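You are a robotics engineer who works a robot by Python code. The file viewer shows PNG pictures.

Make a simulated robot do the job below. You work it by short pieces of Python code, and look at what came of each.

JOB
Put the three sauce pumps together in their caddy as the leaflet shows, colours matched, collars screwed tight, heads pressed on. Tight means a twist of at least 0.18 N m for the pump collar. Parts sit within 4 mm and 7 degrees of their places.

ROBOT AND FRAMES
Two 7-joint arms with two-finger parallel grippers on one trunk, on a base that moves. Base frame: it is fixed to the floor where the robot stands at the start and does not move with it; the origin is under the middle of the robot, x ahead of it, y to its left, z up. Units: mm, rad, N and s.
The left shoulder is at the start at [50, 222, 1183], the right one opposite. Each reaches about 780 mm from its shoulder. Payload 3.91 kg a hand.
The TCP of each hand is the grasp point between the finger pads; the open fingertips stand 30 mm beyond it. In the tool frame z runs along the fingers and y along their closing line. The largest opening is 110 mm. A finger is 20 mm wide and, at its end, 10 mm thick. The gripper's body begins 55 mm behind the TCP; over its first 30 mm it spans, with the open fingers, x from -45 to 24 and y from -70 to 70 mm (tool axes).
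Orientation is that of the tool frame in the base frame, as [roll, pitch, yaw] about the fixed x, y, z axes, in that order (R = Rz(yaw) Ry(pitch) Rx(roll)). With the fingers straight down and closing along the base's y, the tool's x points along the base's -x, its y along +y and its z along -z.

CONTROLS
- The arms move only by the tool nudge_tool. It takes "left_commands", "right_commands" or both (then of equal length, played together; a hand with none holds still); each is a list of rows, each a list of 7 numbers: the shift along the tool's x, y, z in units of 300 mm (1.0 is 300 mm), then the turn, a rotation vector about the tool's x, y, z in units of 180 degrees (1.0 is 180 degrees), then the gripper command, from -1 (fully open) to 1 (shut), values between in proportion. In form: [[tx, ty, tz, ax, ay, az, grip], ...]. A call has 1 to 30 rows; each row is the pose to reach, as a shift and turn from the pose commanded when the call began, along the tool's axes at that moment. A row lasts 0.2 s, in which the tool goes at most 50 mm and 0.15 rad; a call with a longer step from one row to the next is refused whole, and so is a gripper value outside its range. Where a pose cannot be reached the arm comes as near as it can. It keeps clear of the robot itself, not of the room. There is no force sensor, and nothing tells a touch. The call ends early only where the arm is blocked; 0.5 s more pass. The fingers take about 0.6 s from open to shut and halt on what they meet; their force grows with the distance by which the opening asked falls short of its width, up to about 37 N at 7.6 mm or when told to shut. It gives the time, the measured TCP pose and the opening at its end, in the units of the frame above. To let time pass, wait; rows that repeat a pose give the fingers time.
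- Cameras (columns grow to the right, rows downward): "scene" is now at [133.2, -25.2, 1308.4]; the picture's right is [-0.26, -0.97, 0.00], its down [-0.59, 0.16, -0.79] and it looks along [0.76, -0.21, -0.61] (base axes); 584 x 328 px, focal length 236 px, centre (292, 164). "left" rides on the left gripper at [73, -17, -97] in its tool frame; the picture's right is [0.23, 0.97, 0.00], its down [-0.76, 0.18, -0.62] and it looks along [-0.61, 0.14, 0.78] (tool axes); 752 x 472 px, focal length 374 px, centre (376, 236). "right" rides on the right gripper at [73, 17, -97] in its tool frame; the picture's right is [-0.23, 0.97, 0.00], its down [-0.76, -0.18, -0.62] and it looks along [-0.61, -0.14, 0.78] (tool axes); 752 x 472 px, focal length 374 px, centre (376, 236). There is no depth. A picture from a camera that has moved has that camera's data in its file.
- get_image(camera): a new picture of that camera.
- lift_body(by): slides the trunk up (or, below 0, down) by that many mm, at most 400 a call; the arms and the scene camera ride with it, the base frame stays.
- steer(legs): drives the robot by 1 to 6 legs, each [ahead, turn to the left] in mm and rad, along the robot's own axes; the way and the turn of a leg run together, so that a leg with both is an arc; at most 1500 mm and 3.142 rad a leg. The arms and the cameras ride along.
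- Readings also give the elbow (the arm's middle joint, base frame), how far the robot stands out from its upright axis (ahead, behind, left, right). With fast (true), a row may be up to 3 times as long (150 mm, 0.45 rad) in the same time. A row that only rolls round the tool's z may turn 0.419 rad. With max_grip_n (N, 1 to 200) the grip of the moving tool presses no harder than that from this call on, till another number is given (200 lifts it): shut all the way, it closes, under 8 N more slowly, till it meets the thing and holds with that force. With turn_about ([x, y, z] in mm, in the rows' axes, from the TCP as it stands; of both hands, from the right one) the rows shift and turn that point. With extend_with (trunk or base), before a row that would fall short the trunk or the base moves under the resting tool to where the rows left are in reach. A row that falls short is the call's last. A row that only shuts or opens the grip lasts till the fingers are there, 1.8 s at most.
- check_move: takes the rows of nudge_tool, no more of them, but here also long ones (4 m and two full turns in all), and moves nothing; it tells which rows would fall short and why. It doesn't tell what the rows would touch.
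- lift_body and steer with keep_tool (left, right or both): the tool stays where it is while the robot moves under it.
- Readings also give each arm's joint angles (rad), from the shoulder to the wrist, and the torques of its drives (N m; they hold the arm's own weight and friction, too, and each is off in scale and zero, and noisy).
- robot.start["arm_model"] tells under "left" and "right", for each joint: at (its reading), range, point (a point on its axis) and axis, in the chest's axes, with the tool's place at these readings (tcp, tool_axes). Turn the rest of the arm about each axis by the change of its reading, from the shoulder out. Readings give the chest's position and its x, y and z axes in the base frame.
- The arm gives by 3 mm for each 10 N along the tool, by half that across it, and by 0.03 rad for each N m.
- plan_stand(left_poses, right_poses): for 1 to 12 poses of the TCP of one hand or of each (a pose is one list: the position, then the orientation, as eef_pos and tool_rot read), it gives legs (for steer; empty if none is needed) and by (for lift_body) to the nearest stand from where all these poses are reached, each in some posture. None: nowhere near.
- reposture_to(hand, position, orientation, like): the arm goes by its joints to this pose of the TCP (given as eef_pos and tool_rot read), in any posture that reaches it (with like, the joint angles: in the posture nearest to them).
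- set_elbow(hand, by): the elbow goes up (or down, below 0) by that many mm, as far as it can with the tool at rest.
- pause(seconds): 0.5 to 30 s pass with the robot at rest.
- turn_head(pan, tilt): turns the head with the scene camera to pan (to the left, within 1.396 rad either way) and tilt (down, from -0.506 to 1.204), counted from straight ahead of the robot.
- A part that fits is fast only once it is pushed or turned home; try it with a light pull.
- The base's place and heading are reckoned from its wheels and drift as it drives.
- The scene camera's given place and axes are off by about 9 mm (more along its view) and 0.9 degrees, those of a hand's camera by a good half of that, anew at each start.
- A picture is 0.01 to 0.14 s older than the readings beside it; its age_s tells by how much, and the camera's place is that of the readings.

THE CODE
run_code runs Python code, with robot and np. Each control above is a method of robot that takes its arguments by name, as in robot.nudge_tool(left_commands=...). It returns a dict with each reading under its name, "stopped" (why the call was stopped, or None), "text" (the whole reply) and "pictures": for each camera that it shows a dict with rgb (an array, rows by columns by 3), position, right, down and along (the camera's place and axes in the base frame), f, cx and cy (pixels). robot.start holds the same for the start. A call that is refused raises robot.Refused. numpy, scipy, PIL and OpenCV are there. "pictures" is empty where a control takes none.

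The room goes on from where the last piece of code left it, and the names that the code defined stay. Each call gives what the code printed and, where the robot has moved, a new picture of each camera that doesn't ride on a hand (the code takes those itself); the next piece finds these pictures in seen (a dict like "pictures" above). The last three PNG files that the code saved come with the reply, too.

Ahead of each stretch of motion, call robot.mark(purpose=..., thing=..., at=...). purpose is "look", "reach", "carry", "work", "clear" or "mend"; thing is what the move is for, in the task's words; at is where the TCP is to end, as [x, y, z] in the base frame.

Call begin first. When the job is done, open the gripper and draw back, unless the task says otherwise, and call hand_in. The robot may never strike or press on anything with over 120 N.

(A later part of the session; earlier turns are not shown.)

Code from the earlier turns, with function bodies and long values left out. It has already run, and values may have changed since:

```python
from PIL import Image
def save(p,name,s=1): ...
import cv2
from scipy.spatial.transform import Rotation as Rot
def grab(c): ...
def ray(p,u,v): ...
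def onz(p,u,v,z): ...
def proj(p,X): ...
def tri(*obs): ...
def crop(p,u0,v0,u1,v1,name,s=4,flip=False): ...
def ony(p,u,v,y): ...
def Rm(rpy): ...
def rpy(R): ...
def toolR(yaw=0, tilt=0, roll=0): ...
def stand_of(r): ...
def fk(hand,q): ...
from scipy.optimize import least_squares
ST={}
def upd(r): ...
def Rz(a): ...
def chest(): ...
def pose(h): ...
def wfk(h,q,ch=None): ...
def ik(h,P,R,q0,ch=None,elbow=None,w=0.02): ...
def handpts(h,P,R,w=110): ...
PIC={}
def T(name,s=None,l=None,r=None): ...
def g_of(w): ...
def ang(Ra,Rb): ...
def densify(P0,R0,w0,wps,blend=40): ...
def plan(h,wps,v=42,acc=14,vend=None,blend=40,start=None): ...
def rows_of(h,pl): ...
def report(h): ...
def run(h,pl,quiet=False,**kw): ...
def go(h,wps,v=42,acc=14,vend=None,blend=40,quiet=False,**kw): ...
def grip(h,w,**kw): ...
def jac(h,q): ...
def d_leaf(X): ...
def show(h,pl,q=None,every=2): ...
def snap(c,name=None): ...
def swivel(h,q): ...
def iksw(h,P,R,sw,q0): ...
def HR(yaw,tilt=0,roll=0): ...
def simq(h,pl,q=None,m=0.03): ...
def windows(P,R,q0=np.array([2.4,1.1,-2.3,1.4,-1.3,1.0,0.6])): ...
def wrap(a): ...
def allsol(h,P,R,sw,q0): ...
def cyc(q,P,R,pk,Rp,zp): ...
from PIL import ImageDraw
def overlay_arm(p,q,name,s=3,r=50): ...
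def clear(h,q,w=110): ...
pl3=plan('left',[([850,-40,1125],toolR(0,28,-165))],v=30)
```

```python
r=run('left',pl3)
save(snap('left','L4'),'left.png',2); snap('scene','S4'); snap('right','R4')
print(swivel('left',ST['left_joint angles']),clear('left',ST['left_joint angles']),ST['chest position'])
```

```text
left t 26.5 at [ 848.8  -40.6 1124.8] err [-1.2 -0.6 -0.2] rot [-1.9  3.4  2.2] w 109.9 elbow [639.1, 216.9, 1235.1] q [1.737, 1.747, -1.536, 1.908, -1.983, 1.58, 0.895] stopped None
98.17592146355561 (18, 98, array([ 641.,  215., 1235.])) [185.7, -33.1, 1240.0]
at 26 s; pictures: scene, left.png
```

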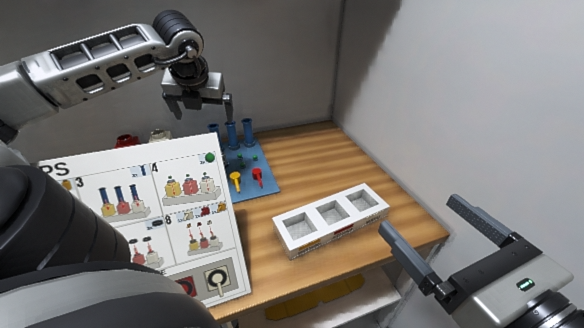

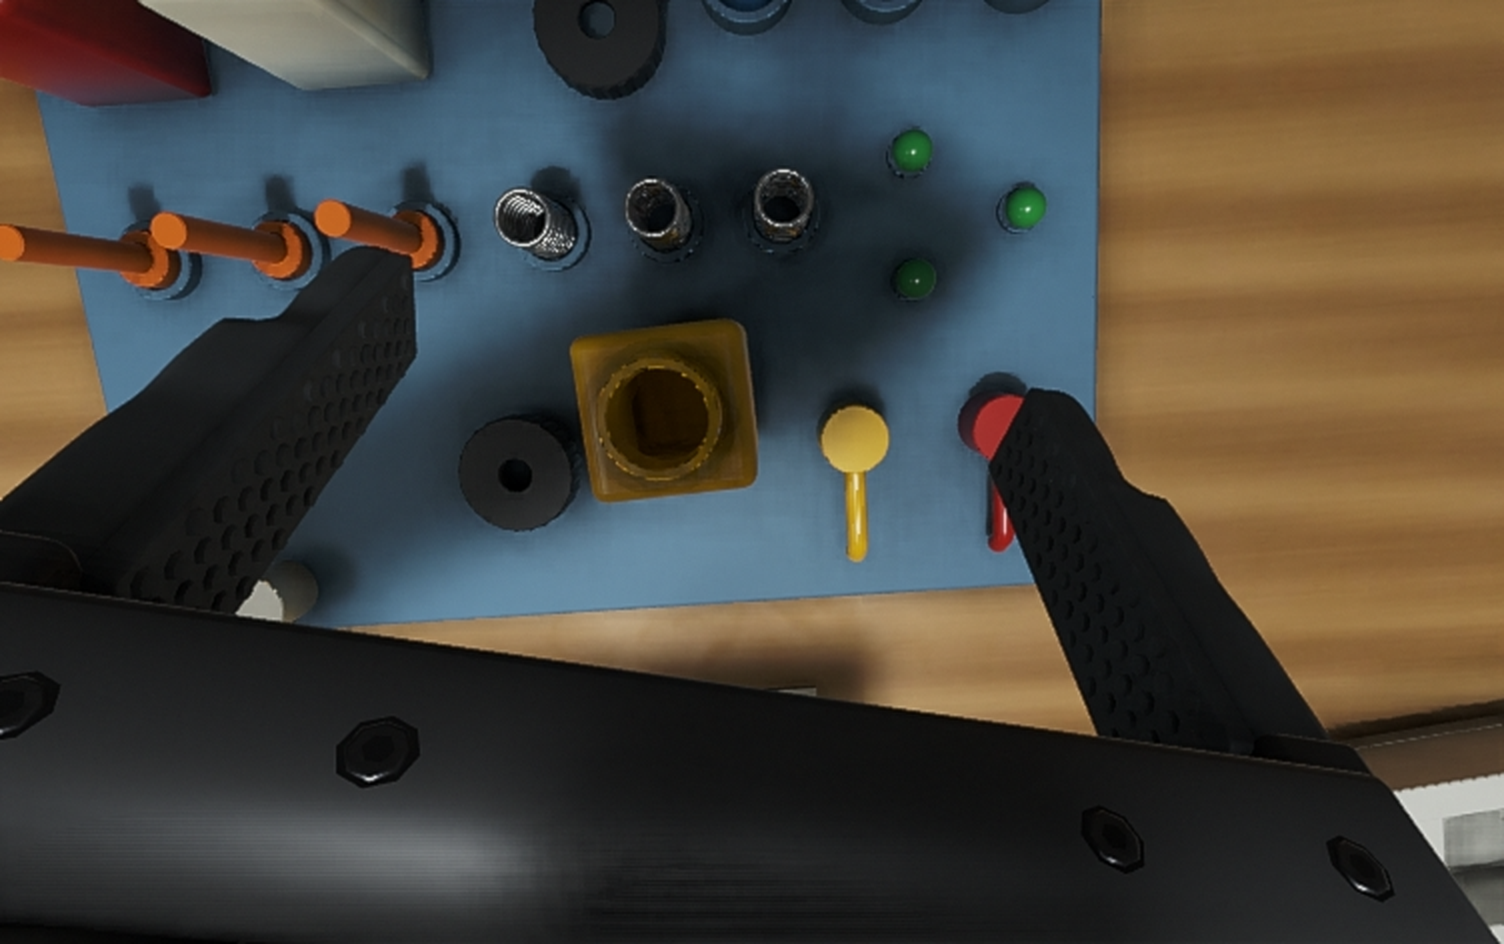

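```python
r=upd(robot.set_elbow(hand='left',by=190)); report('left')
print(swivel('left',ST['left_joint angles']),clear('left',ST['left_joint angles']),ST['chest position'])
snap('left','L5');snap('scene','S5'); snap('right','R5');
```

```text
left t 29.2 at [ 848.4  -41.  1124.4] err [-1.6 -1.  -0.6] rot [0.9 3.5 0.6] w 109.9 elbow [601.4, 158.6, 1425.0] q [0.11, 2.274, -0.552, 1.908, -1.491, 0.836, 1.028] stopped None
45.21314960908646 (97, 98, array([ 602.,  158., 1426.])) [185.4, -33.4, 1240.2]
at 29 s; pictures: scene
```

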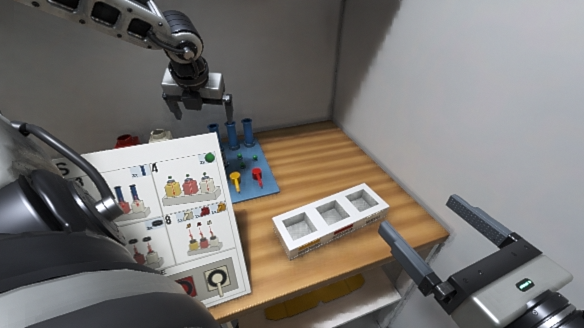

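```python
OBS={
'left_1':dict(ball1=(1322,397),ball2=(1408,374),ball3=(1378,328),rhead=(1293,312),yhead=(1407,236),matFR=(1135,270),matBR=(1349,517),cyl1=(1467,552),cBL=(1134,75),cBR=(805,444),cFR=(686,376)),
'L2':dict(ball1=(656,347),ball2=(692,404),ball3=(729,363),rhead=(737,285),yhead=(817,345),matFR=(757,116),matBR=(541,421),cyl1=(553,498),cyl2=(621,537),cyl3=(683,573),cBL=(983,17),colB=(776,526),yneck=(863,505),pis1=(915,594),pis2=(969,629),pis3=(1020,661),wneck=(846,679),colF=(985,453)),
'L3':dict(ball1=(711,152),ball2=(590,161),ball3=(656,268),rhead=(790,361),yhead=(666,436),matFR=(980,452),cyl3=(220,45),colB=(310,208),yneck=(410,522),spr1=(479,276)),
'L4':dict(ball1=(1026,207),ball2=(912,149),ball3=(915,279),yhead=(855,439),colB=(597,19),colF=(515,475),yneck=(659,419),pis1=(333,218),pis2=(169,231),pis3=(8,243),spr1=(783,197)),
'R2':dict(ball1=(667,305),ball2=(624,301),ball3=(613,327),rhead=(631,342),yhead=(557,356),matFR=(689,416),matBR=(719,248),cyl1=(655,174),cyl2=(600,187),cyl3=(546,199),cBL=(564,491),cBR=(1013,388),cFR=(1081,491),cFL=(542,609),yneck=(445,272),pis1=(382,296),pis2=(329,308),wneck=(391,225),rneck=(312,245),leafTR=(222,111)),
'S2':dict(ball1=(766,471),ball2=(719,466),ball3=(728,492),rhead=(770,513),yhead=(705,526),matFR=(839,574),cyl1=(739,360),cyl2=(690,369),cyl3=(639,376),cBL=(817,654),cBR=(1093,549),cFR=(1168,618),cFL=(871,751),leafTR=(650,397),wneck=(475,394),rneck=(372,410)),
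}
CAL={c:np.zeros(6) for c in('left','right','scene')}
def cal(p,d=None):
    d=CAL[p['cam']] if d is None else d
    Rc=np.array([p['right'],p['down'],p['along']]).T; U,_,Vt=np.linalg.svd(Rc); Rc=U@Vt
    R2=Rc@Rot.from_rotvec(d[3:]/1000).as_matrix()
    q=dict(p); q.update(position=p['position']+Rc@d[:3],right=R2[:,0],down=R2[:,1],along=R2[:,2]); return q
names=sorted({n for o in OBS.values() for n in o})
sc=lambda k:3 if PIC[k]['cam']=='scene' else 2
X0={n:tri(*[(PIC[k],o[n][0]/sc(k),o[n][1]/sc(k)) for k,o in OBS.items() if n in o])[0] for n in names}
cams=['left','right','scene']
def res(x):
    out=[]
    for k,o in OBS.items():
        c=cams.index(PIC[k]['cam']); p=cal(PIC[k],x[6*c:6*c+6])
        for n,uv in o.items():
            i=18+3*names.index(n); out+=list((proj(p,x[i:i+3])-np.array(uv)/sc(k))/0.5)
    out+=list(x[:18]/np.array([3,3,3,6,6,6]*2+[6,6,8,10,10,10]))
    return np.array(out)
s=least_squares(res,np.r_[np.zeros(18),np.concatenate([X0[n] for n in names])],loss='soft_l1')
print(s.x[:18].reshape(3,6)); print('rms px',np.sqrt(np.mean(s.fun[:-18]**2))*0.5, np.abs(s.fun[:-18]).max()*.5)
print(np.sqrt(np.diag(np.linalg.inv(s.jac.T@s.jac)))[:18].reshape(3,6))
for i,c in enumerate(cams): CAL[c]=s.x[6*i:6*i+6].copy()
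PT={n:s.x[18+3*i:21+3*i] for i,n in enumerate(names)}
for n in names: print(n,PT[n].round(1))
```

```text
[[ 3.68  -0.377  5.278  4.906  2.159  1.63 ]
 [ 1.241 -1.48  -5.96   2.347  7.151  7.272]
 [ 0.057  3.387 -2.952 -4.976  3.003  6.298]]
rms px 0.4002852899174743 1.5607623978245329
[[0.686 1.481 1.829 2.604 1.843 1.374]
 [1.628 2.046 2.097 2.864 2.72  3.046]
 [3.087 2.851 2.196 4.017 4.36  3.095]]
ball1 [ 919.5 -157.   919. ]
ball2 [ 943.4 -110.4  918.6]
ball3 [ 892.4 -112.5  919.3]
cBL [ 641.8 -150.8  942.2]
cBR [ 686.4 -411.8  940.4]
cFL [ 550.9 -166.7  942.6]
cFR [ 595.4 -426.3  940.7]
colB [992.9  12.5 926. ]
colF [815.9  59.  925.8]
cyl1 [1015.  -153.9 1003.3]
cyl2 [1012.2  -99.8 1003.2]
cyl3 [1009.5  -45.5 1004.2]
leafTR [ 659.5  -72.3 1166.8]
matBR [1069.5 -183.7  902.5]
matFR [ 755.9 -197.3  906.8]
pis1 [914.6  95.8 978.2]
pis2 [912.1 152.2 978. ]
pis3 [909.8 208.1 978.1]
rhead [ 830.1 -147.8  933.9]
rneck [ 999.8  203.1 1011.5]
spr1 [920.7 -56.8 952.5]
wneck [1000.5  111.5 1013.9]
yhead [828.  -85.2 934.3]
yneck [ 847.4  -15.7 1011.8]
at 29 s; pictures: none, as the robot has not moved
```

```python
def intool(p):
    P,R=p['tcp']; q=dict(p); q.update(position=R.T@(p['position']-P),right=R.T@p['right'],down=R.T@p['down'],along=R.T@p['along']); return q
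for k in ['left_1','L2','L3','L4','L5','R2']:
    q=intool(PIC[k]); print(k,q['position'],q['right'],q['along'])
for k,pts in (('L4',[(-55,411,256),(-55,416,357),(-55,236,612),(-55,90,575),(55,1032,389),(55,989,466),(55,1099,738),(55,1240,740)]),('R2',[(-55,460,399),(-55,498,470),(-55,405,702),(55,1022,275),(55,1022,365),(55,1147,581)])):
  for d in (np.zeros(6),None):
    q=intool(cal(PIC[k],d)); print(k,[tuple(ony(q,u/2,v/2,y).round(1).tolist()) for y,u,v in pts])
crop(PIC['L4'],100,110,230,310,'a.png',6); crop(PIC['L4'],470,180,660,390,'b.png',6)
```

```text
left_1 [ 71.131 -17.875 -96.189] [ 0.228  0.974 -0.001] [-0.607  0.143  0.782]
L2 [ 70.829 -18.192 -96.681] [ 0.229  0.974 -0.003] [-0.605  0.144  0.783]
L3 [ 74.599 -16.378 -96.144] [ 0.227  0.974 -0.001] [-0.605  0.142  0.783]
L4 [ 75.813 -16.395 -95.251] [0.227 0.974 0.001] [-0.607  0.14   0.783]
L5 [ 74.764 -16.616 -96.902] [0.227 0.974 0.002] [-0.607  0.14   0.783]
R2 [ 72.376  17.556 -97.622] [-0.23   0.973 -0.   ] [-0.607 -0.143  0.782]
L4 [(22.5, -55.0, 9.3), (5.4, -55.0, 9.2), (5.6, -55.0, -43.7), (25.3, -55.0, -56.7), (11.5, 55.0, 30.2), (-8.5, 55.0, 30.5), (-8.3, 55.0, -34.1), (13.6, 55.0, -47.6)]
L4 [(14.9, -55.0, 26.1), (-4.1, -55.0, 26.1), (-4.1, -55.0, -33.0), (17.7, -55.0, -47.6), (14.0, 55.0, 26.9), (-4.7, 55.0, 27.3), (-4.9, 55.0, -33.1), (15.5, 55.0, -45.9)]
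R2 [(8.7, -55.0, 23.4), (-8.5, -55.0, 22.6), (-9.7, -55.0, -31.7), (0.6, 55.0, 41.0), (-20.6, 55.0, 41.7), (-18.8, 55.0, -22.6)]
R2 [(10.1, -55.0, 26.4), (-7.9, -55.0, 25.5), (-8.4, -55.0, -32.0), (11.8, 55.0, 23.7), (-7.4, 55.0, 24.5), (-7.2, 55.0, -32.6)]
at 29 s; pictures: a.png, b.png
```

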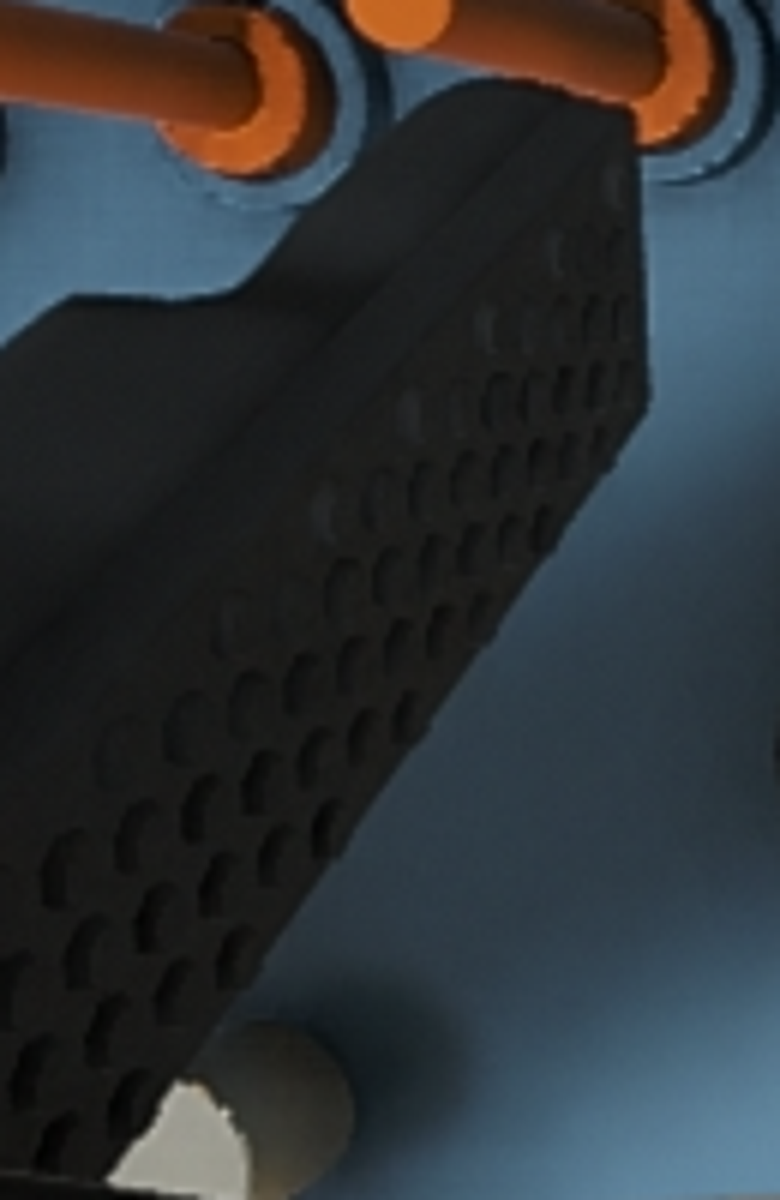

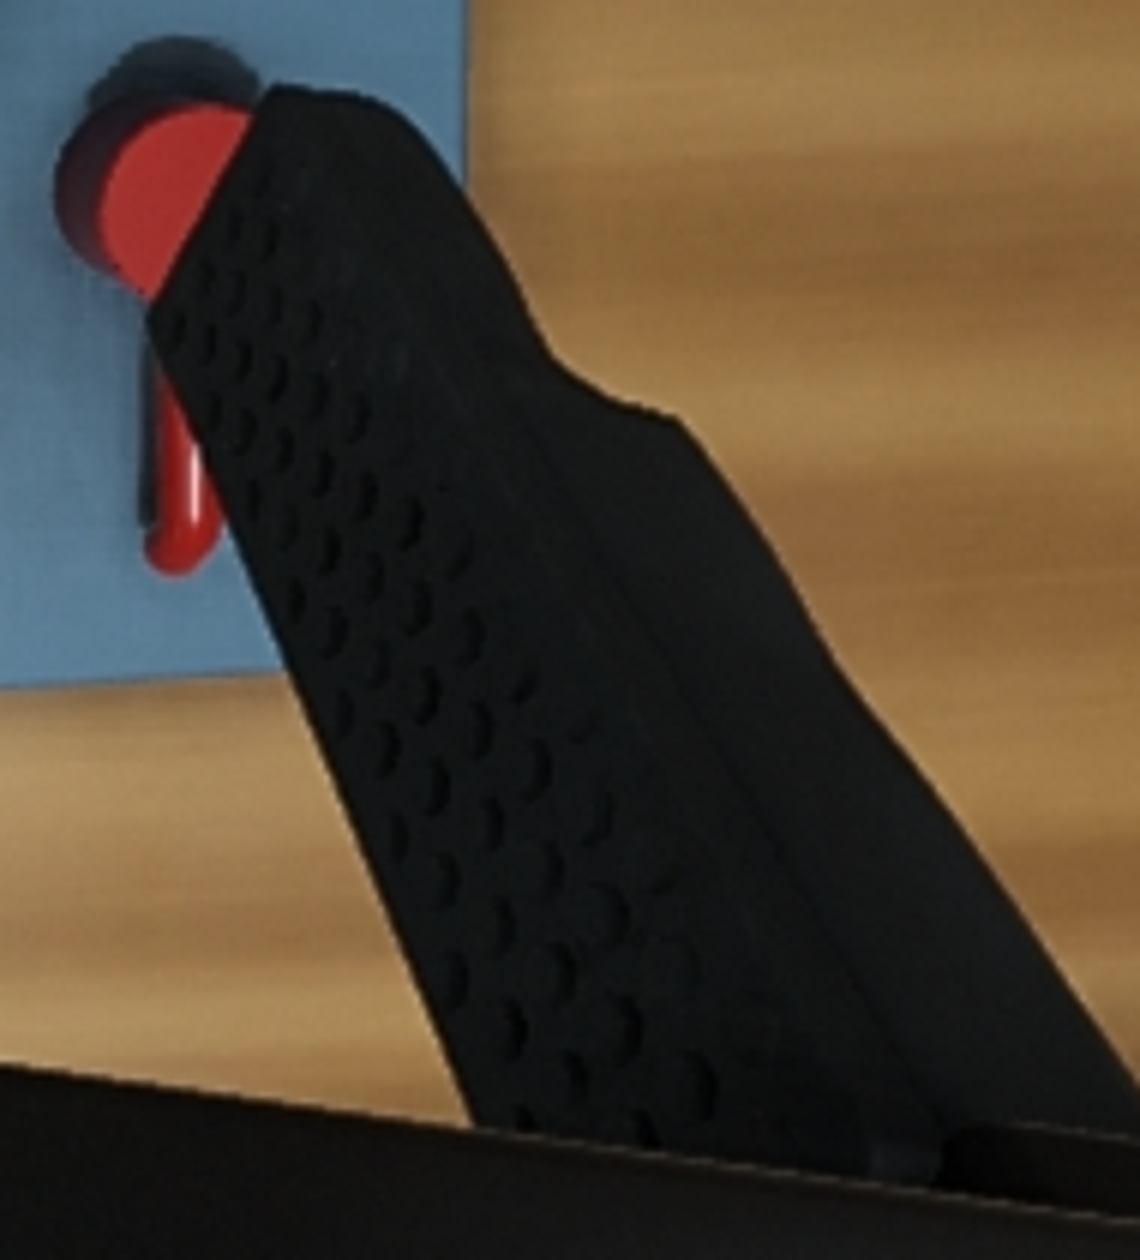

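```python
MT={'left':(np.array([73,-17,-97.]),np.array([[0.228,0.974,0],[-0.761,0.178,-0.624],[-0.607,0.142,0.782]]).T),
    'right':(np.array([73,17,-97.]),np.array([[-0.228,0.974,0],[-0.761,-0.178,-0.624],[-0.607,-0.142,0.782]]).T)}
for h in MT:
    U,_,Vt=np.linalg.svd(MT[h][1]); MT[h]=(MT[h][0],U@Vt)
def fromtcp(p,tcp=None):
    P,R=tcp or p['tcp']; t,M=MT[p['cam']]; Rc=R@M; q=dict(p); q.update(position=P+R@t,right=Rc[:,0],down=Rc[:,1],along=Rc[:,2]); return q
for k in ['left_1','L2','L3','L4','L5','right_1','R2','R3','R4','R5']:
    p=PIC[k];q=fromtcp(p); Ra=np.array([p['right'],p['down'],p['along']]).T;Rb=np.array([q['right'],q['down'],q['along']]).T
    print(k,p['tcp'][0],p['position'],(p['position']-q['position']).round(1),(Rot.from_matrix(Ra@Rb.T).as_rotvec()*1000).round(1),p['age_s'])
def flow(a,b,uv):
    g=lambda p:cv2.cvtColor(p['rgb'],cv2.COLOR_RGB2GRAY)
    pts=np.float32(uv).reshape(-1,1,2)-0.5
    n,st,_=cv2.calcOpticalFlowPyrLK(g(a),g(b),pts,None,winSize=(21,21),maxLevel=2)
    return (n-pts).reshape(-1,2)
for ka,kb,ns in (('L4','L5',['ball1','ball2','yhead','colF','pis1']),('R2','R3',['ball1','cyl1','cBL','cFL']),('R2','R4',['ball1','cyl1','cBL','cFL']),('R2','R5',['ball1','cyl1','cBL','cFL']),('R2','right_1',['ball1','cyl1','cBL','cFL'])):
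    a,b=PIC[ka],PIC[kb]; f=flow(a,b,[np.array(OBS[ka][n])/2 for n in ns]); X=np.array([PT[n] for n in ns])
    print(ka,kb,'flow',f.round(2).tolist());print('  given',(proj(b,X)-proj(a,X)).round(2).tolist());print('  tcp',(proj(fromtcp(b),X)-proj(fromtcp(a),X)).round(2).tolist())
```

```text
left_1 [ 504.9 -278.3 1249.1] [ 453.4 -226.1 1345.3] [ 0.2 -2.1 -0.8] [ 0.9 -0.3  0.1] 0.042
L2 [ 658.5 -191.6 1239.8] [ 581.  -230.3 1324.6] [ 2.5 -0.2  0.3] [0.6 3.4 0.6] 0.045
L3 [ 824.4 -164.5 1124.9] [ 840.3 -201.8 1240.8] [ 1.  -1.6 -0.4] [-1.7 -1.3 -1.5] 0.028
L4 [ 848.8  -40.6 1124.8] [ 872.9  -44.1 1245.2] [ 3.1 -1.3 -0.3] [ 1.4 -1.3 -0.2] 0.039
L5 [ 848.4  -41.  1124.4] [ 870.9  -44.4 1245.8] [ 1.5 -0.8  0.7] [ 2.1 -1.5  0. ] 0.023
right_1 [ 420.6 -322.6 1116.7] [ 325.3 -349.5 1189.3] [-0.6 -0.7 -0.7] [ 2.6 -0.1 -0.2] 0.05
R2 [ 420.6 -322.6 1116.7] [ 325.3 -349.5 1189.3] [-0.6 -0.6 -0.6] [ 1.7  0.3 -0.3] 0.053
R3 [ 420.7 -322.6 1116.7] [ 325.4 -349.5 1189.3] [-0.5 -0.6 -0.5] [-0.2  1.   0.7] 0.036
R4 [ 420.7 -322.7 1116.7] [ 325.4 -349.6 1189.3] [-0.6 -0.5 -0.6] [ 0.6  0.8 -1.3] 0.047
R5 [ 420.3 -322.8 1116. ] [ 325.1 -349.9 1188.8] [-0.4 -0.7 -0.3] [ 0.2  1.  -0.6] 0.031
L4 L5 flow [[0.6899999976158142, -0.6200000047683716], [0.6499999761581421, -0.6000000238418579], [8.6899995803833, -4.190000057220459], [0.3700000047683716, -0.30000001192092896], [0.36000001430511475, -0.5099999904632568]]
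  given [[0.97, -2.78], [0.86, -2.7], [0.95, -2.58], [1.18, -2.34], [1.34, -2.56]]
  tcp [[0.44, -0.96], [0.21, -0.91], [0.3, -0.53], [0.19, -0.29], [-0.19, -0.31]]
R2 R3 flow [[1.6200000047683716, 0.6100000143051147], [-0.12999999523162842, 0.2800000011920929], [-0.800000011920929, -0.47999998927116394], [-0.5299999713897705, 0.7400000095367432]]
  given [[-0.01, 0.03], [-0.01, 0.02], [-0.02, 0.06], [-0.02, 0.08]]
  tcp [[-0.0, 0.46], [-0.11, 0.51], [0.14, 0.52], [0.22, 0.55]]
R2 R4 flow [[-0.47999998927116394, 0.33000001311302185], [-0.10999999940395355, 0.009999999776482582], [0.07000000029802322, 0.05000000074505806], [-0.029999999329447746, -0.12999999523162842]]
  given [[-0.09, -0.03], [-0.09, -0.04], [-0.14, 0.0], [-0.17, 0.02]]
  tcp [[0.37, 0.1], [0.37, 0.12], [0.31, 0.11], [0.26, 0.11]]
R2 R5 flow [[-0.6800000071525574, 0.07000000029802322], [-0.5099999904632568, -0.3700000047683716], [-0.10999999940395355, -0.25], [-0.28999999165534973, -0.6499999761581421]]
  given [[-0.34, -0.31], [-0.37, -0.31], [-0.43, -0.39], [-0.48, -0.45]]
  tcp [[0.1, -0.16], [0.02, -0.12], [0.09, -0.31], [0.08, -0.42]]
R2 right_1 flow [[0.07000000029802322, -0.23000000417232513], [-0.05999999865889549, 0.23000000417232513], [1.1200000047683716, 0.23999999463558197], [-0.44999998807907104, 0.5400000214576721]]
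  given [[-0.01, -0.01], [-0.01, -0.01], [-0.01, -0.02], [-0.01, -0.02]]
  tcp [[-0.15, -0.18], [-0.11, -0.21], [-0.19, -0.18], [-0.21, -0.17]]
at 29 s; pictures: none, as the robot has not moved
```

```python
def cal(p,d=None,raw=False):
    d=CAL[p['cam']] if d is None else d
    if p['cam']!='scene' and not raw: p=fromtcp(p)
    Rc=np.array([p['right'],p['down'],p['along']]).T; U,_,Vt=np.linalg.svd(Rc); Rc=U@Vt
    R2=Rc@Rot.from_rotvec(d[3:]/1000).as_matrix()
    q=dict(p); q.update(position=p['position']+Rc@d[:3],right=R2[:,0],down=R2[:,1],along=R2[:,2]); return q
for raw in (True,False):
    def res(x):
        out=[]
        for k,o in OBS.items():
            c=cams.index(PIC[k]['cam']); p=cal(PIC[k],x[6*c:6*c+6],raw)
            for n,uv in o.items():
                i=18+3*names.index(n); out+=list((proj(p,x[i:i+3])-np.array(uv)/sc(k))/0.5)
        out+=list(x[:18]/np.array([3,3,3,6,6,6]*2+[6,6,8,10,10,10]))
        return np.array(out)
    s=least_squares(res,np.r_[np.zeros(18),np.concatenate([X0[n] for n in names])],loss='soft_l1')
    print(s.x[:18].reshape(3,6)); print('rms px',np.sqrt(np.mean(s.fun[:-18]**2))*0.5, np.abs(s.fun[:-18]).max()*.5,s.cost)
for i,c in enumerate(cams): CAL[c]=s.x[6*i:6*i+6].copy()
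PT={n:s.x[18+3*i:21+3*i] for i,n in enumerate(names)}
for k,pts in (('L4',[(-55,411,256),(-55,416,357),(-55,236,612),(55,1032,389),(55,989,466),(55,1099,738)]),('R2',[(-55,460,399),(-55,498,470),(-55,405,702),(55,1022,275),(55,1022,365),(55,1147,581)])):
    q=intool(cal(PIC[k])); print(k,q['position'],[tuple(ony(q,u/2,v/2,y).round(1).tolist()) for y,u,v in pts])
for n in names: print(n,PT[n].round(1))
```

```text
[[ 3.68  -0.377  5.278  4.906  2.159  1.63 ]
 [ 1.241 -1.48  -5.96   2.347  7.151  7.272]
 [ 0.057  3.387 -2.952 -4.976  3.003  6.298]]
rms px 0.4002852899174743 1.5607623978245329 42.911273109632575
[[ 5.125  0.336 10.218  9.127  3.002 -0.505]
 [-0.131 -1.801 -1.555  0.852  6.046  7.456]
 [-1.316  3.822  2.496 -5.92   3.071  4.553]]
rms px 0.3361782456698949 1.4234177867189715 35.57459747438189
L4 [ 67.707 -10.498 -89.223] [(6.6, -55.0, 32.9), (-13.3, -55.0, 33.1), (-13.5, -55.0, -28.6), (10.2, 55.0, 25.6), (-8.0, 55.0, 26.0), (-8.4, 55.0, -32.8)]
R2 [ 75.345  17.414 -97.092] [(10.7, -55.0, 26.1), (-6.7, -55.0, 25.2), (-7.2, -55.0, -30.2), (5.5, 55.0, 37.2), (-15.2, 55.0, 37.9), (-14.7, 55.0, -23.5)]
ball1 [ 915.6 -155.7  920.1]
ball2 [ 938.9 -109.9  919.9]
ball3 [ 888.7 -112.   920.5]
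cBL [ 641.4 -150.1  943.2]
cBR [ 685.9 -408.   941.5]
cFL [ 551.8 -165.9  943.5]
cFR [ 596.1 -422.5  941.9]
colB [986.9  10.9 927.6]
colF [812.9  56.2 927.2]
cyl1 [1010.3 -152.7 1003.1]
cyl2 [1007.8  -99.  1002.9]
cyl3 [1003.5  -45.9 1004.4]
leafTR [ 659.2  -72.3 1165. ]
matBR [1063.8 -181.9  903.4]
matFR [ 754.9 -195.8  907.2]
pis1 [909.4  92.6 978.7]
pis2 [906.8 148.  978.4]
pis3 [904.4 202.5 978.6]
rhead [ 827.8 -146.8  934.4]
rneck [ 994.7  200.  1010.9]
spr1 [916.1 -57.2 953.5]
wneck [ 995.   109.2 1013.4]
yhead [825.3 -85.2 935.2]
yneck [ 843.7  -16.9 1011.7]
at 29 s; pictures: none, as the robot has not moved
```

```python
def avg(c,n=6):
    ps=[snap(c) for _ in range(n)]; p=dict(ps[0]); p['rgb']=np.mean([q['rgb'].astype(float) for q in ps],0).round().astype(np.uint8); return p
def tiles(p,uvs,name,half=20,s=10,gamma=1.0,cols=4,marks=None):
    W=2*half*s; rows=(len(uvs)+cols-1)//cols; out=Image.new('RGB',(W*cols,W*rows))
    a=(255*(p['rgb']/255.)**gamma).astype(np.uint8)
    for i,(u,v) in enumerate(uvs):
        M=np.array([[1/s,0,u-half+0.5/s-0.5],[0,1/s,v-half+0.5/s-0.5]])
        t=cv2.warpAffine(a,M,(W,W),flags=cv2.INTER_CUBIC|cv2.WARP_INVERSE_MAP); t=Image.fromarray(t); d=ImageDraw.Draw(t)
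        for dx,dy in((1,0),(0,1),(-1,0),(0,-1)): d.line([(W/2+dx*6,W/2+dy*6),(W/2+dx*22,W/2+dy*22)],fill='red')
        d.text((4,4),'%d: %.1f %.1f'%(i,u,v),fill='yellow'); d.rectangle([0,0,W-1,W-1],outline='white')
        out.paste(t,((i%cols)*W,(i//cols)*W))
    out.save(name)
La=avg('left');Ra=avg('right'); print(ST['time'], np.abs(La['rgb'].astype(int)-PIC['L5']['rgb']).mean())
FL=[(205.7,129.7),(208.3,177.5),(515,194.3),(494.5,232.5),(8,352.5),(188.7,375.5),(556,419),(679.5,434)]
FR=[(230,199.5),(249,235),(511,137.5),(511,182.5),(93.5,404.5),(195.5,390),(484.5,348.5),(623.5,328.5)]
tiles(La,FL,'a.png',half=24,s=9,gamma=0.5);tiles(Ra,FR,'b.png',half=24,s=9,gamma=0.7)
```

```text
29.2 0.6383307413751653
at 29 s; pictures: a.png, b.png
```

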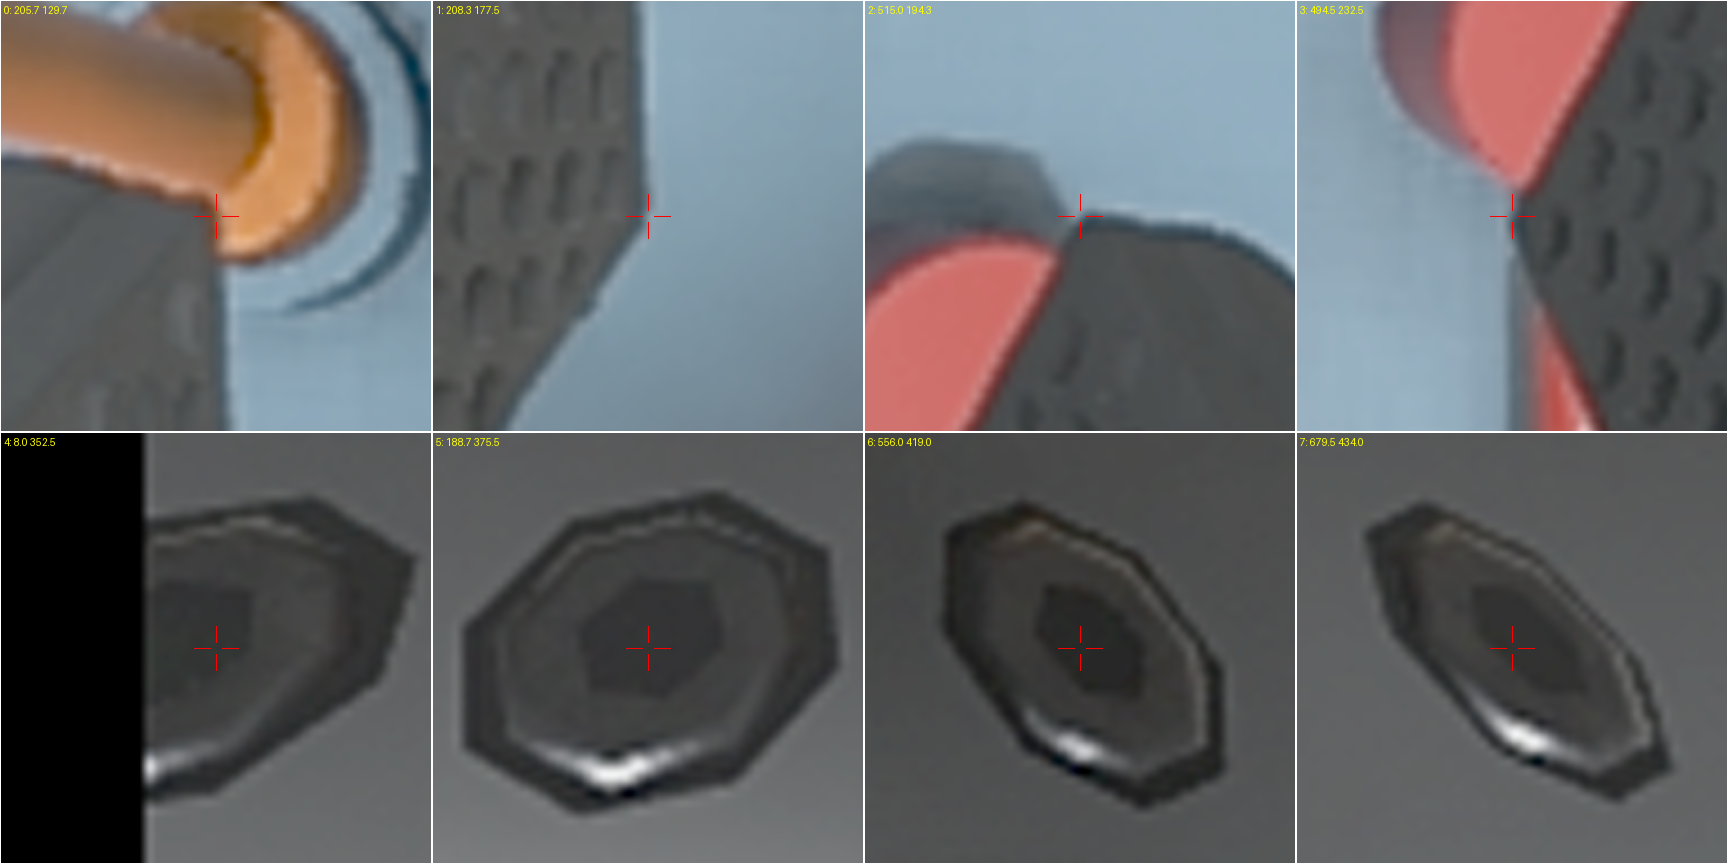

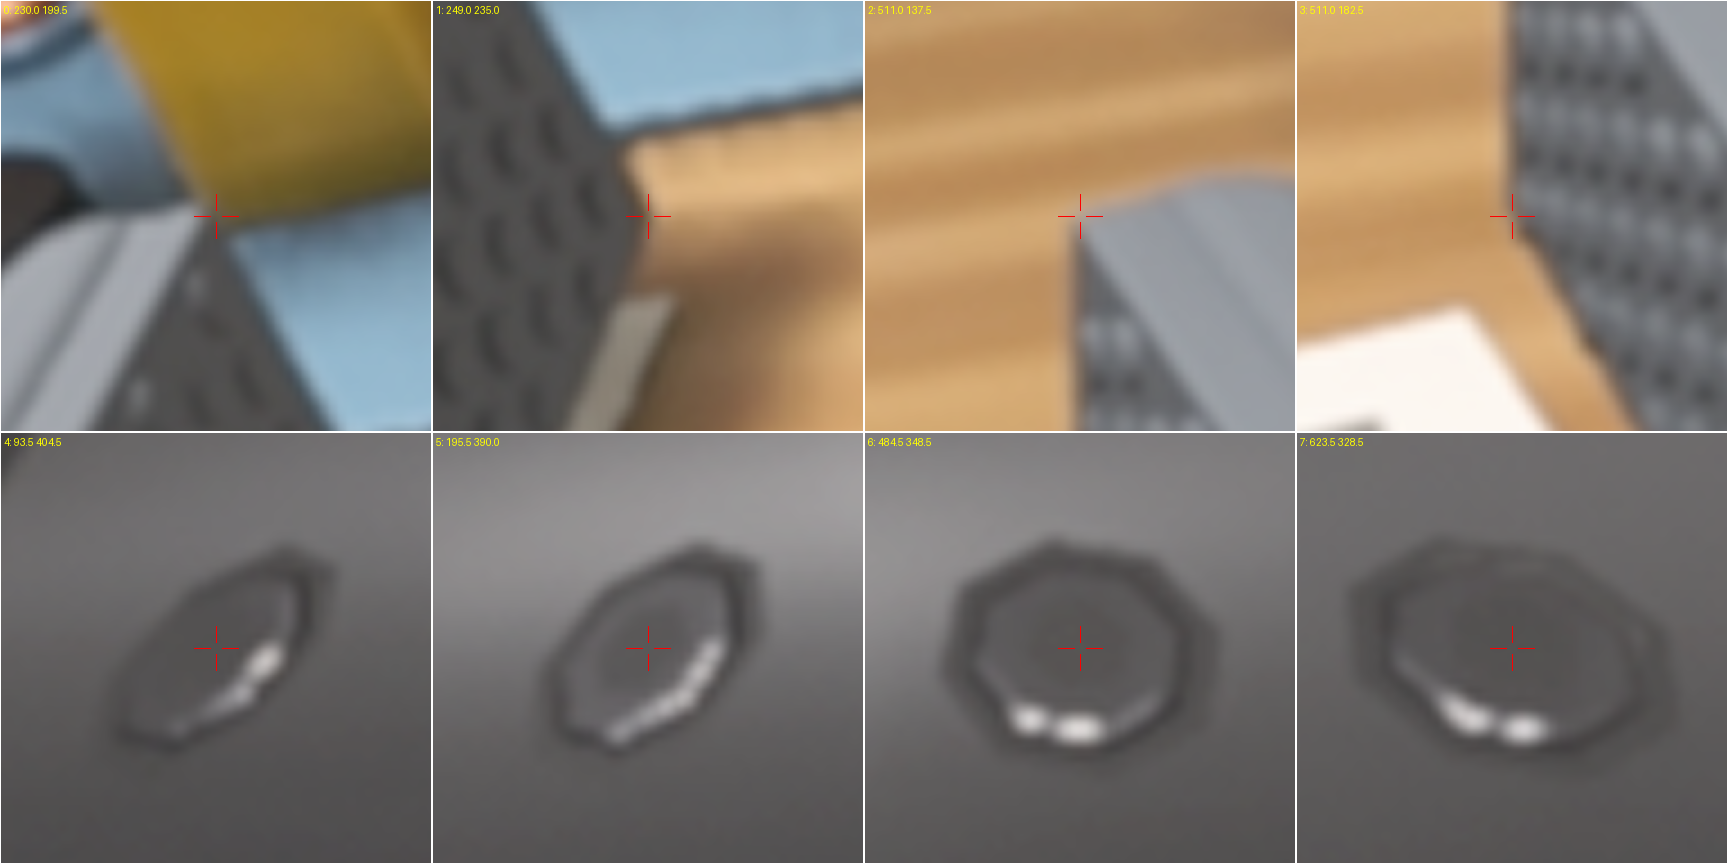

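```python
FIX={'left':[(205.5,129),(208.5,177.5),(514.6,194.0),(494.4,232.3),None,(189,376),(556.4,419.8),(680.3,434.5)],
'right':[(229.3,198.3),(249.5,235),(510.3,137.8),(510.6,183),(94.2,404.4),(196,390),(484.5,348.7),(623.5,329)]}
def fixpts(g):
    a,zt,xc,sx,sz,y1,y2,hw=g
    return np.array([[xc+a,-hw,zt],[xc-a,-hw,zt],[xc+a,hw,zt],[xc-a,hw,zt],[sx,-y2,sz],[sx,-y1,sz],[sx,y1,sz],[sx,y2,sz]])
def toolcam(h,d=None):
    p=dict(cam=h,tcp=(np.zeros(3),np.eye(3)),f=374.1,cx=376.,cy=236.); return cal(p,d)
def pert(p,e):
    if p['cam']=='scene': return p
    q=dict(p); P,R=p['tcp']; q['tcp']=(P+e[:3],Rot.from_rotvec(e[3:]/1000).as_matrix()@R); return q
def BA(OBS,raw=False,verbose=True,extra=None):
    names=sorted({n for o in OBS.values() for n in o if sum(n in oo for oo in OBS.values())>1}); vk=list(OBS)
    X0={n:tri(*[(cal(PIC[k]),o[n][0]/sc(k),o[n][1]/sc(k)) for k,o in OBS.items() if n in o])[0] for n in names}
    nv=len(vk); b=26+6*nv
    def res(x):
        out=[]; X={n:x[b+3*i:b+3*i+3] for i,n in enumerate(names)}
        for j,k in enumerate(vk):
            o=OBS[k]; c=cams.index(PIC[k]['cam']); p=cal(pert(PIC[k],x[26+6*j:32+6*j]),x[6*c:6*c+6],raw)
            ns=[n for n in o if n in X]
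            out+=list(((proj(p,np.array([X[n] for n in ns]))-np.array([o[n] for n in ns])/sc(k))/0.4).ravel())
        F=fixpts(x[18:26])
        for c,h in enumerate(['left','right']):
            p=toolcam(h,x[6*c:6*c+6])
            for Xf,uv in zip(F,FIX[h]):
                if uv: out+=list((proj(p,Xf)-uv)/0.5)
        out+=[(x[19]-29.7)/0.7,x[20]/0.5,(x[25]-55)/0.3]
        out+=list(x[:18]/np.array([4,4,7,7,7,7]*2+[6,6,10,10,10,10]))
        out+=list((x[26:b].reshape(-1,6)/[.35,.35,.35,1.2,1.2,1.2]).ravel())
        for grp in (['cBL','cBR','cFL','cFR'],['ball1','ball2','ball3'],['cyl1','cyl2','cyl3'],['pis1','pis2','pis3'],['rhead','yhead'],['colB','colF']):
            zs=np.array([X[n][2] for n in grp if n in X]); out+=list((zs-zs.mean())/0.2)
        return np.array(out)
    x0=np.r_[np.concatenate([CAL[c] for c in cams]),9.5,29.7,0,24,-65,30,48,55,np.zeros(6*nv),np.concatenate([X0[n] for n in names])]
    s=least_squares(res,x0,loss='soft_l1')
    sd=np.sqrt(np.diag(np.linalg.inv(s.jac.T@s.jac)))
    if verbose:
        print(s.x[:18].reshape(3,6),'\n',sd[:18].reshape(3,6),'\n',s.x[18:26],'cost',s.cost,len(s.fun),len(s.x)); print(dict(zip(vk,s.x[26:b].reshape(-1,6).round(1).tolist())))
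    return {c:s.x[6*i:6*i+6].copy() for i,c in enumerate(cams)},{n:s.x[b+3*i:b+3*i+3] for i,n in enumerate(names)},s
_=BA(OBS,raw=True)
CAL,PT,s=BA(OBS)
for n in PT: print(n,PT[n].round(1),_[1][n].round(1))
```

```text
[[ 3.689 -0.194  7.982  8.071  2.942  1.614]
 [ 1.863 -1.207 -4.609  0.662  7.034  6.95 ]
 [-2.479  3.097 -2.084 -7.324  6.431  5.526]] 
 [[0.197 0.568 0.794 1.374 0.742 0.694]
 [0.218 0.597 0.858 1.438 0.666 0.967]
 [2.248 1.772 1.561 2.799 3.246 1.977]] 
 [  9.404  28.289   0.035  22.844 -64.887  25.099  45.745  55.412] cost 68.21556479977585 276 134
{'left_1': [0.0, 0.0, 0.0, -0.0, 0.0, -0.0], 'L2': [0.0, -0.0, -0.0, 0.0, 0.0, -0.0], 'L3': [-0.0, 0.0, -0.0, 0.0, -0.0, -0.0], 'L4': [0.0, 0.0, 0.0, 0.0, -0.0, -0.0], 'R2': [-0.0, -0.0, 0.0, -0.0, -0.0, 0.0], 'S2': [0.0, 0.0, -0.0, -0.0, 0.0, 0.0]}
[[ 3.347 -0.265  9.243  8.29   5.326  0.07 ]
 [ 2.168 -1.31  -3.383  0.72   5.275  7.278]
 [-1.881  3.502 -0.699 -6.943  4.154  3.667]] 
 [[0.226 0.704 0.876 1.647 1.139 1.092]
 [0.305 0.739 0.905 1.936 1.678 1.094]
 [2.244 1.873 1.664 3.014 3.264 2.25 ]] 
 [  9.367  28.443  -0.152  22.168 -63.881  25.091  45.751  55.039] cost 53.67147776646612 276 134
{'left_1': [-0.1, -0.2, -0.1, -0.9, 0.5, -0.4], 'L2': [0.1, 0.6, 0.0, -0.1, 0.2, 1.3], 'L3': [0.1, -0.7, -0.1, -0.9, -0.2, 0.3], 'L4': [0.0, -0.1, 0.3, 0.3, -0.2, -0.0], 'R2': [-0.1, 0.4, -0.1, 0.3, 0.3, 1.5], 'S2': [0.0, -0.0, 0.0, 0.0, -0.0, 0.0]}
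ball1 [ 916.8 -155.6  918.8] [ 919.5 -157.   917. ]
ball2 [ 940.2 -109.5  918.8] [ 943.2 -110.5  917. ]
ball3 [ 889.8 -111.6  918.9] [ 892.6 -112.5  917. ]
cBL [ 641.6 -150.1  941.1] [ 642.7 -150.5  939.6]
cBR [ 685.2 -409.3  941.1] [ 685.8 -411.5  939.5]
cFL [ 552.  -165.8  941.1] [ 552.5 -166.   939.6]
cFR [ 595.4 -424.1  941.1] [ 595.5 -426.2  939.5]
colB [988.8  12.4 925.6] [993.2  12.4 923.6]
colF [813.1  58.1 925.6] [816.3  58.6 923.6]
cyl1 [1011.3 -152.4 1002.6] [1013.6 -154.2 1001.7]
cyl2 [1008.3  -98.5 1002.6] [1010.8 -100.1 1001.7]
cyl3 [1006.2  -44.5 1002.7] [1009.6  -45.2 1001.8]
leafTR [ 660.2  -71.2 1164.9] [ 661.5  -71.3 1164.9]
matBR [1066.7 -181.6  901.5] [1068.9 -183.6  900.4]
matFR [ 755.2 -196.1  905.8] [ 756.3 -197.1  904.8]
pis1 [910.5  94.7 977.5] [914.7  95.4 975.8]
pis2 [907.8 150.3 977.5] [912.2 151.7 975.8]
pis3 [905.3 205.3 977.5] [909.8 207.5 975.8]
rhead [ 828.6 -146.7  933.4] [ 830.2 -147.8  932.1]
rneck [ 995.   201.8 1010.4] [ 998.9  202.2 1009.4]
spr1 [917.4 -56.3 952. ] [920.8 -57.  950.5]
wneck [ 996.2  111.  1012.7] [ 999.9  110.8 1011.7]
yhead [826.  -84.6 933.5] [828.3 -85.2 932.1]
yneck [ 844.5  -15.6 1010.8] [ 847.5  -16.  1009.7]
at 29 s; pictures: none, as the robot has not moved
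```

```python
lib2=r'''
from scipy.ndimage import map_coordinates,gaussian_filter1d
def circ(c,r,n=40,a0=0,a1=360,ax=None):
    t=np.radians(np.linspace(a0,a1,n,endpoint=(a1-a0)<360)); 
    U,V=np.array([1.,0,0]),np.array([0,1.,0])
    if ax is not None:
        ax=np.array(ax,float)/np.linalg.norm(ax); U=U-ax*(U@ax);U/=np.linalg.norm(U);V=np.cross(ax,U)
    return np.array(c)+r*(np.outer(np.cos(t),U)+np.outer(np.sin(t),V)), -np.outer(np.sin(t),U)+np.outer(np.cos(t),V)
def seg(a,b,n=12,m=0.1):
    a=np.array(a,float);b=np.array(b,float);t=np.linspace(m,1-m,n)[:,None]; d=(b-a)/np.linalg.norm(b-a)
    return a+(b-a)*t,np.tile(d,(n,1))
def sph(p,c,r,n=30): return circ(np.array(c)+(p['position']-c)*(r/np.linalg.norm(p['position']-c))**2,r*np.sqrt(1-(r/np.linalg.norm(p['position']-c))**2),n,ax=(p['position']-c)+[1e-3,0,0])
def cylsil(p,a,b,r,n=12,m=0.0):
    a=np.array(a,float);b=np.array(b,float);ax=(b-a)/np.linalg.norm(b-a);v=p['position']-a;v=v-ax*(v@ax);D=np.linalg.norm(v);v/=D;w=np.cross(ax,v)
    c=r/D;s=np.sqrt(1-c*c)
    return [seg(a+r*(c*v+k*s*w),b+r*(c*v+k*s*w),n,m) for k in(1,-1)]
def sq(c,h,yaw,n=10,m=0.15,hy=None):
    hy=hy or h; R=Rz(yaw); K=[np.array(c)+R@np.array([a*h,b*hy,0]) for a,b in((1,1),(-1,1),(-1,-1),(1,-1))]
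    return [seg(K[i],K[(i+1)%4],n,m) for i in range(4)]   # sides: +y,-x,-y,+x
def handmask(p):
    m=np.zeros(p['rgb'].shape[:2],np.uint8)
    if p['cam']=='scene': return m
    t=toolcam(p['cam']); w=p['w']/2
    for s in(-1,1):
        for box in ([[x,s*y,z] for x in(-10,10.5) for y in(w,w+10) for z in(29,-5)],[[x,s*y,z] for x in(-10,13) for y in(w,w+17) for z in(2,-56)]):
            cv2.fillConvexPoly(m,cv2.convexHull(proj(t,np.array(box,float)).round().astype(np.int32)),1)
    poly=[(0,291),(686,386),(752,386),(752,472),(0,472)] if p['cam']=='left' else [(0,370),(80,370),(655,280),(752,280),(752,472),(0,472)]
    cv2.fillPoly(m,[np.array(poly,np.int32)],1)
    return cv2.dilate(m,np.ones((5,5),np.uint8))
def findedge(p,X,Tg,search,thr=4):
    uv=proj(p,X); t=proj(p,X+Tg*0.1)-uv; t/=np.linalg.norm(t,axis=1)[:,None]+1e-12; n=np.c_[-t[:,1],t[:,0]]
    if '_f' not in p: p['_f']=p['rgb'].astype(np.float32); p['_m']=handmask(p)
    s=np.arange(-search-1.5,search+1.51,0.25); prof=0
    for k in(-0.8,0,0.8):
        G=uv[:,None]+n[:,None]*s[None,:,None]+t[:,None]*k-0.5
        prof=prof+np.stack([map_coordinates(p['_f'][...,c],[G[...,1],G[...,0]],order=1,mode='nearest') for c in range(3)],-1)/3
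    g=np.linalg.norm(gaussian_filter1d(prof,2.4,axis=1,order=1),axis=-1)*4
    gw=g*np.exp(-0.5*(s/(search*0.9))**2); gw[:,np.abs(s)>search]=0
    pk=np.zeros_like(g,bool); pk[:,1:-1]=(g[:,1:-1]>=g[:,:-2])&(g[:,1:-1]>=g[:,2:]); gw=gw*pk
    j=np.clip(gw.argmax(1),1,len(s)-2); i=np.arange(len(j)); a,b,c=g[i,j-1],g[i,j],g[i,j+1]
    d=s[j]+0.25*np.clip(0.5*(a-c)/(a-2*b+c-1e-9),-1,1); E=uv+n*d[:,None]
    H,W=p['_m'].shape; ins=(E[:,0]>2)&(E[:,0]<W-2)&(E[:,1]>2)&(E[:,1]<H-2)&((X-p['position'])@p['along']>5)
    ok=ins&(b>thr)&(gw[i,j]>0); Ei=np.clip(E,0,[W-1,H-1]).astype(int); ok&=p['_m'][Ei[:,1],Ei[:,0]]==0
    return E,n,ok
def efit(model,x0,views,sig=None,search=(4,2.5,1.5),name=None,verbose=True,thr=4,s=None):
    x=np.array(x0,float); x0=x.copy(); sig=np.full(len(x),50.) if sig is None else np.maximum(np.array(sig,float),1e-4)
    cat=lambda C:(np.vstack([c[0] for c in C]),np.vstack([c[1] for c in C]))
    for sr in search:
        M=[findedge(p,*cat(model(x,p)),sr,thr) for p in views]
        def f(x):
            return np.concatenate([(((proj(p,cat(model(x,p))[0])-E)*n).sum(1)/0.4)[ok] for p,(E,n,ok) in zip(views,M)])
        def rho(x):
            r=f(x); return np.r_[np.sign(r)*np.sqrt(np.log1p(r*r)),(x-x0)/sig]
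        so=least_squares(rho,x,x_scale=np.minimum(sig,1)); x=so.x
    r=f(x)*0.4; sd=np.sqrt(np.diag(np.linalg.pinv(so.jac.T@so.jac)))
    if verbose: print('fit',x.round(2),'sd',sd.round(2),'n',[int(m[2].sum()) for m in M],'med px',np.median(np.abs(r)).round(2))
    if name: drawfit([(p,cat(model(x,p))[0],m) for p,m in zip(views,M)],name,s)
    return x
def drawfit(L,name,s=None):
    ims=[]
    for p,X,m in L:
        uv=proj(p,X); H,W=p['rgb'].shape[:2]; lo=np.clip(uv.min(0)-18,0,[W-20,H-20]).astype(int); hi=np.clip(uv.max(0)+18,lo+20,[W,H]).astype(int)
        k=s or min((1500 if len(L)==1 else 1750/min(len(L),3))/(hi[0]-lo[0]),(800 if len(L)<4 else 550)/(hi[1]-lo[1]),10)
        a=(255*(p['rgb']/255.)**0.75).astype(np.uint8)
        im=Image.fromarray(a).crop((*lo,*hi)).resize(tuple(((hi-lo)*k).astype(int)),Image.BICUBIC); d=ImageDraw.Draw(im)
        for i,q in enumerate((uv-lo)*k): d.ellipse([q[0]-1.5,q[1]-1.5,q[0]+1.5,q[1]+1.5],fill='lime' if m is None or m[2][i] else 'gray')
        if m is not None:
            for q in (m[0][m[2]]-lo)*k: d.ellipse([q[0]-1,q[1]-1,q[0]+1,q[1]+1],fill='magenta')
        ims.append(im)
    rows=[ims[i:i+3] for i in range(0,len(ims),3)]
    out=Image.new('RGB',(max(sum(i.width for i in r) for r in rows),sum(max(i.height for i in r) for r in rows)));y=0
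    for r in rows:
        x=0
        for i in r: out.paste(i,(x,y));x+=i.width
        y+=max(i.height for i in r)
    out.save(name)
def V(*ks): return [cal(PIC[k]) for k in ks]
'''
exec(lib2)
def m_caddy(x,p):
    cx,cy,z,yaw,hl,hw,pitch,hp=x; yaw=np.radians(yaw); R=Rz(yaw); c=np.array([cx,cy,z])
    C=sq(c,hw,yaw,20,0.05,hl)
    for k in(1,0,-1): C+=sq(c+R@[0,k*pitch,0],hp,yaw,8)
    return C
cad=efit(m_caddy,[618.5,-287.3,941,9.55,131.2,45.4,85,27],V('left_1','R2','S2','L3'),name='a.png')
def m_bot(x,p):
    cx,cy,yaw,h,zt,rn,ri,zn=x; yaw=np.radians(yaw)
    return sq([cx,cy,zt],h,yaw,8,0.2)+[circ([cx,cy,zn],rn),circ([cx,cy,zn],ri)]
yb=efit(m_bot,[844.5,-15.6,3,28,993,19,15.5,1011],V('L2','L3','L4','R2'),name='b.png')
```

```text
fit [ 619.49 -287.59  939.85    9.6   132.43   46.31   86.27   29.13] sd [0.08 0.04 0.1  0.04 0.08 0.07 0.08 0.04] n [164, 176, 176, 6] med px 0.2
fit [ 844.04  -15.35    5.96   27.72  994.16   18.62   15.38 1012.14] sd [0.03 0.05 0.27 0.05 0.14 0.04 0.04 0.07] n [106, 106, 112, 107] med px 0.37
at 29 s; pictures: a.png, b.png
```

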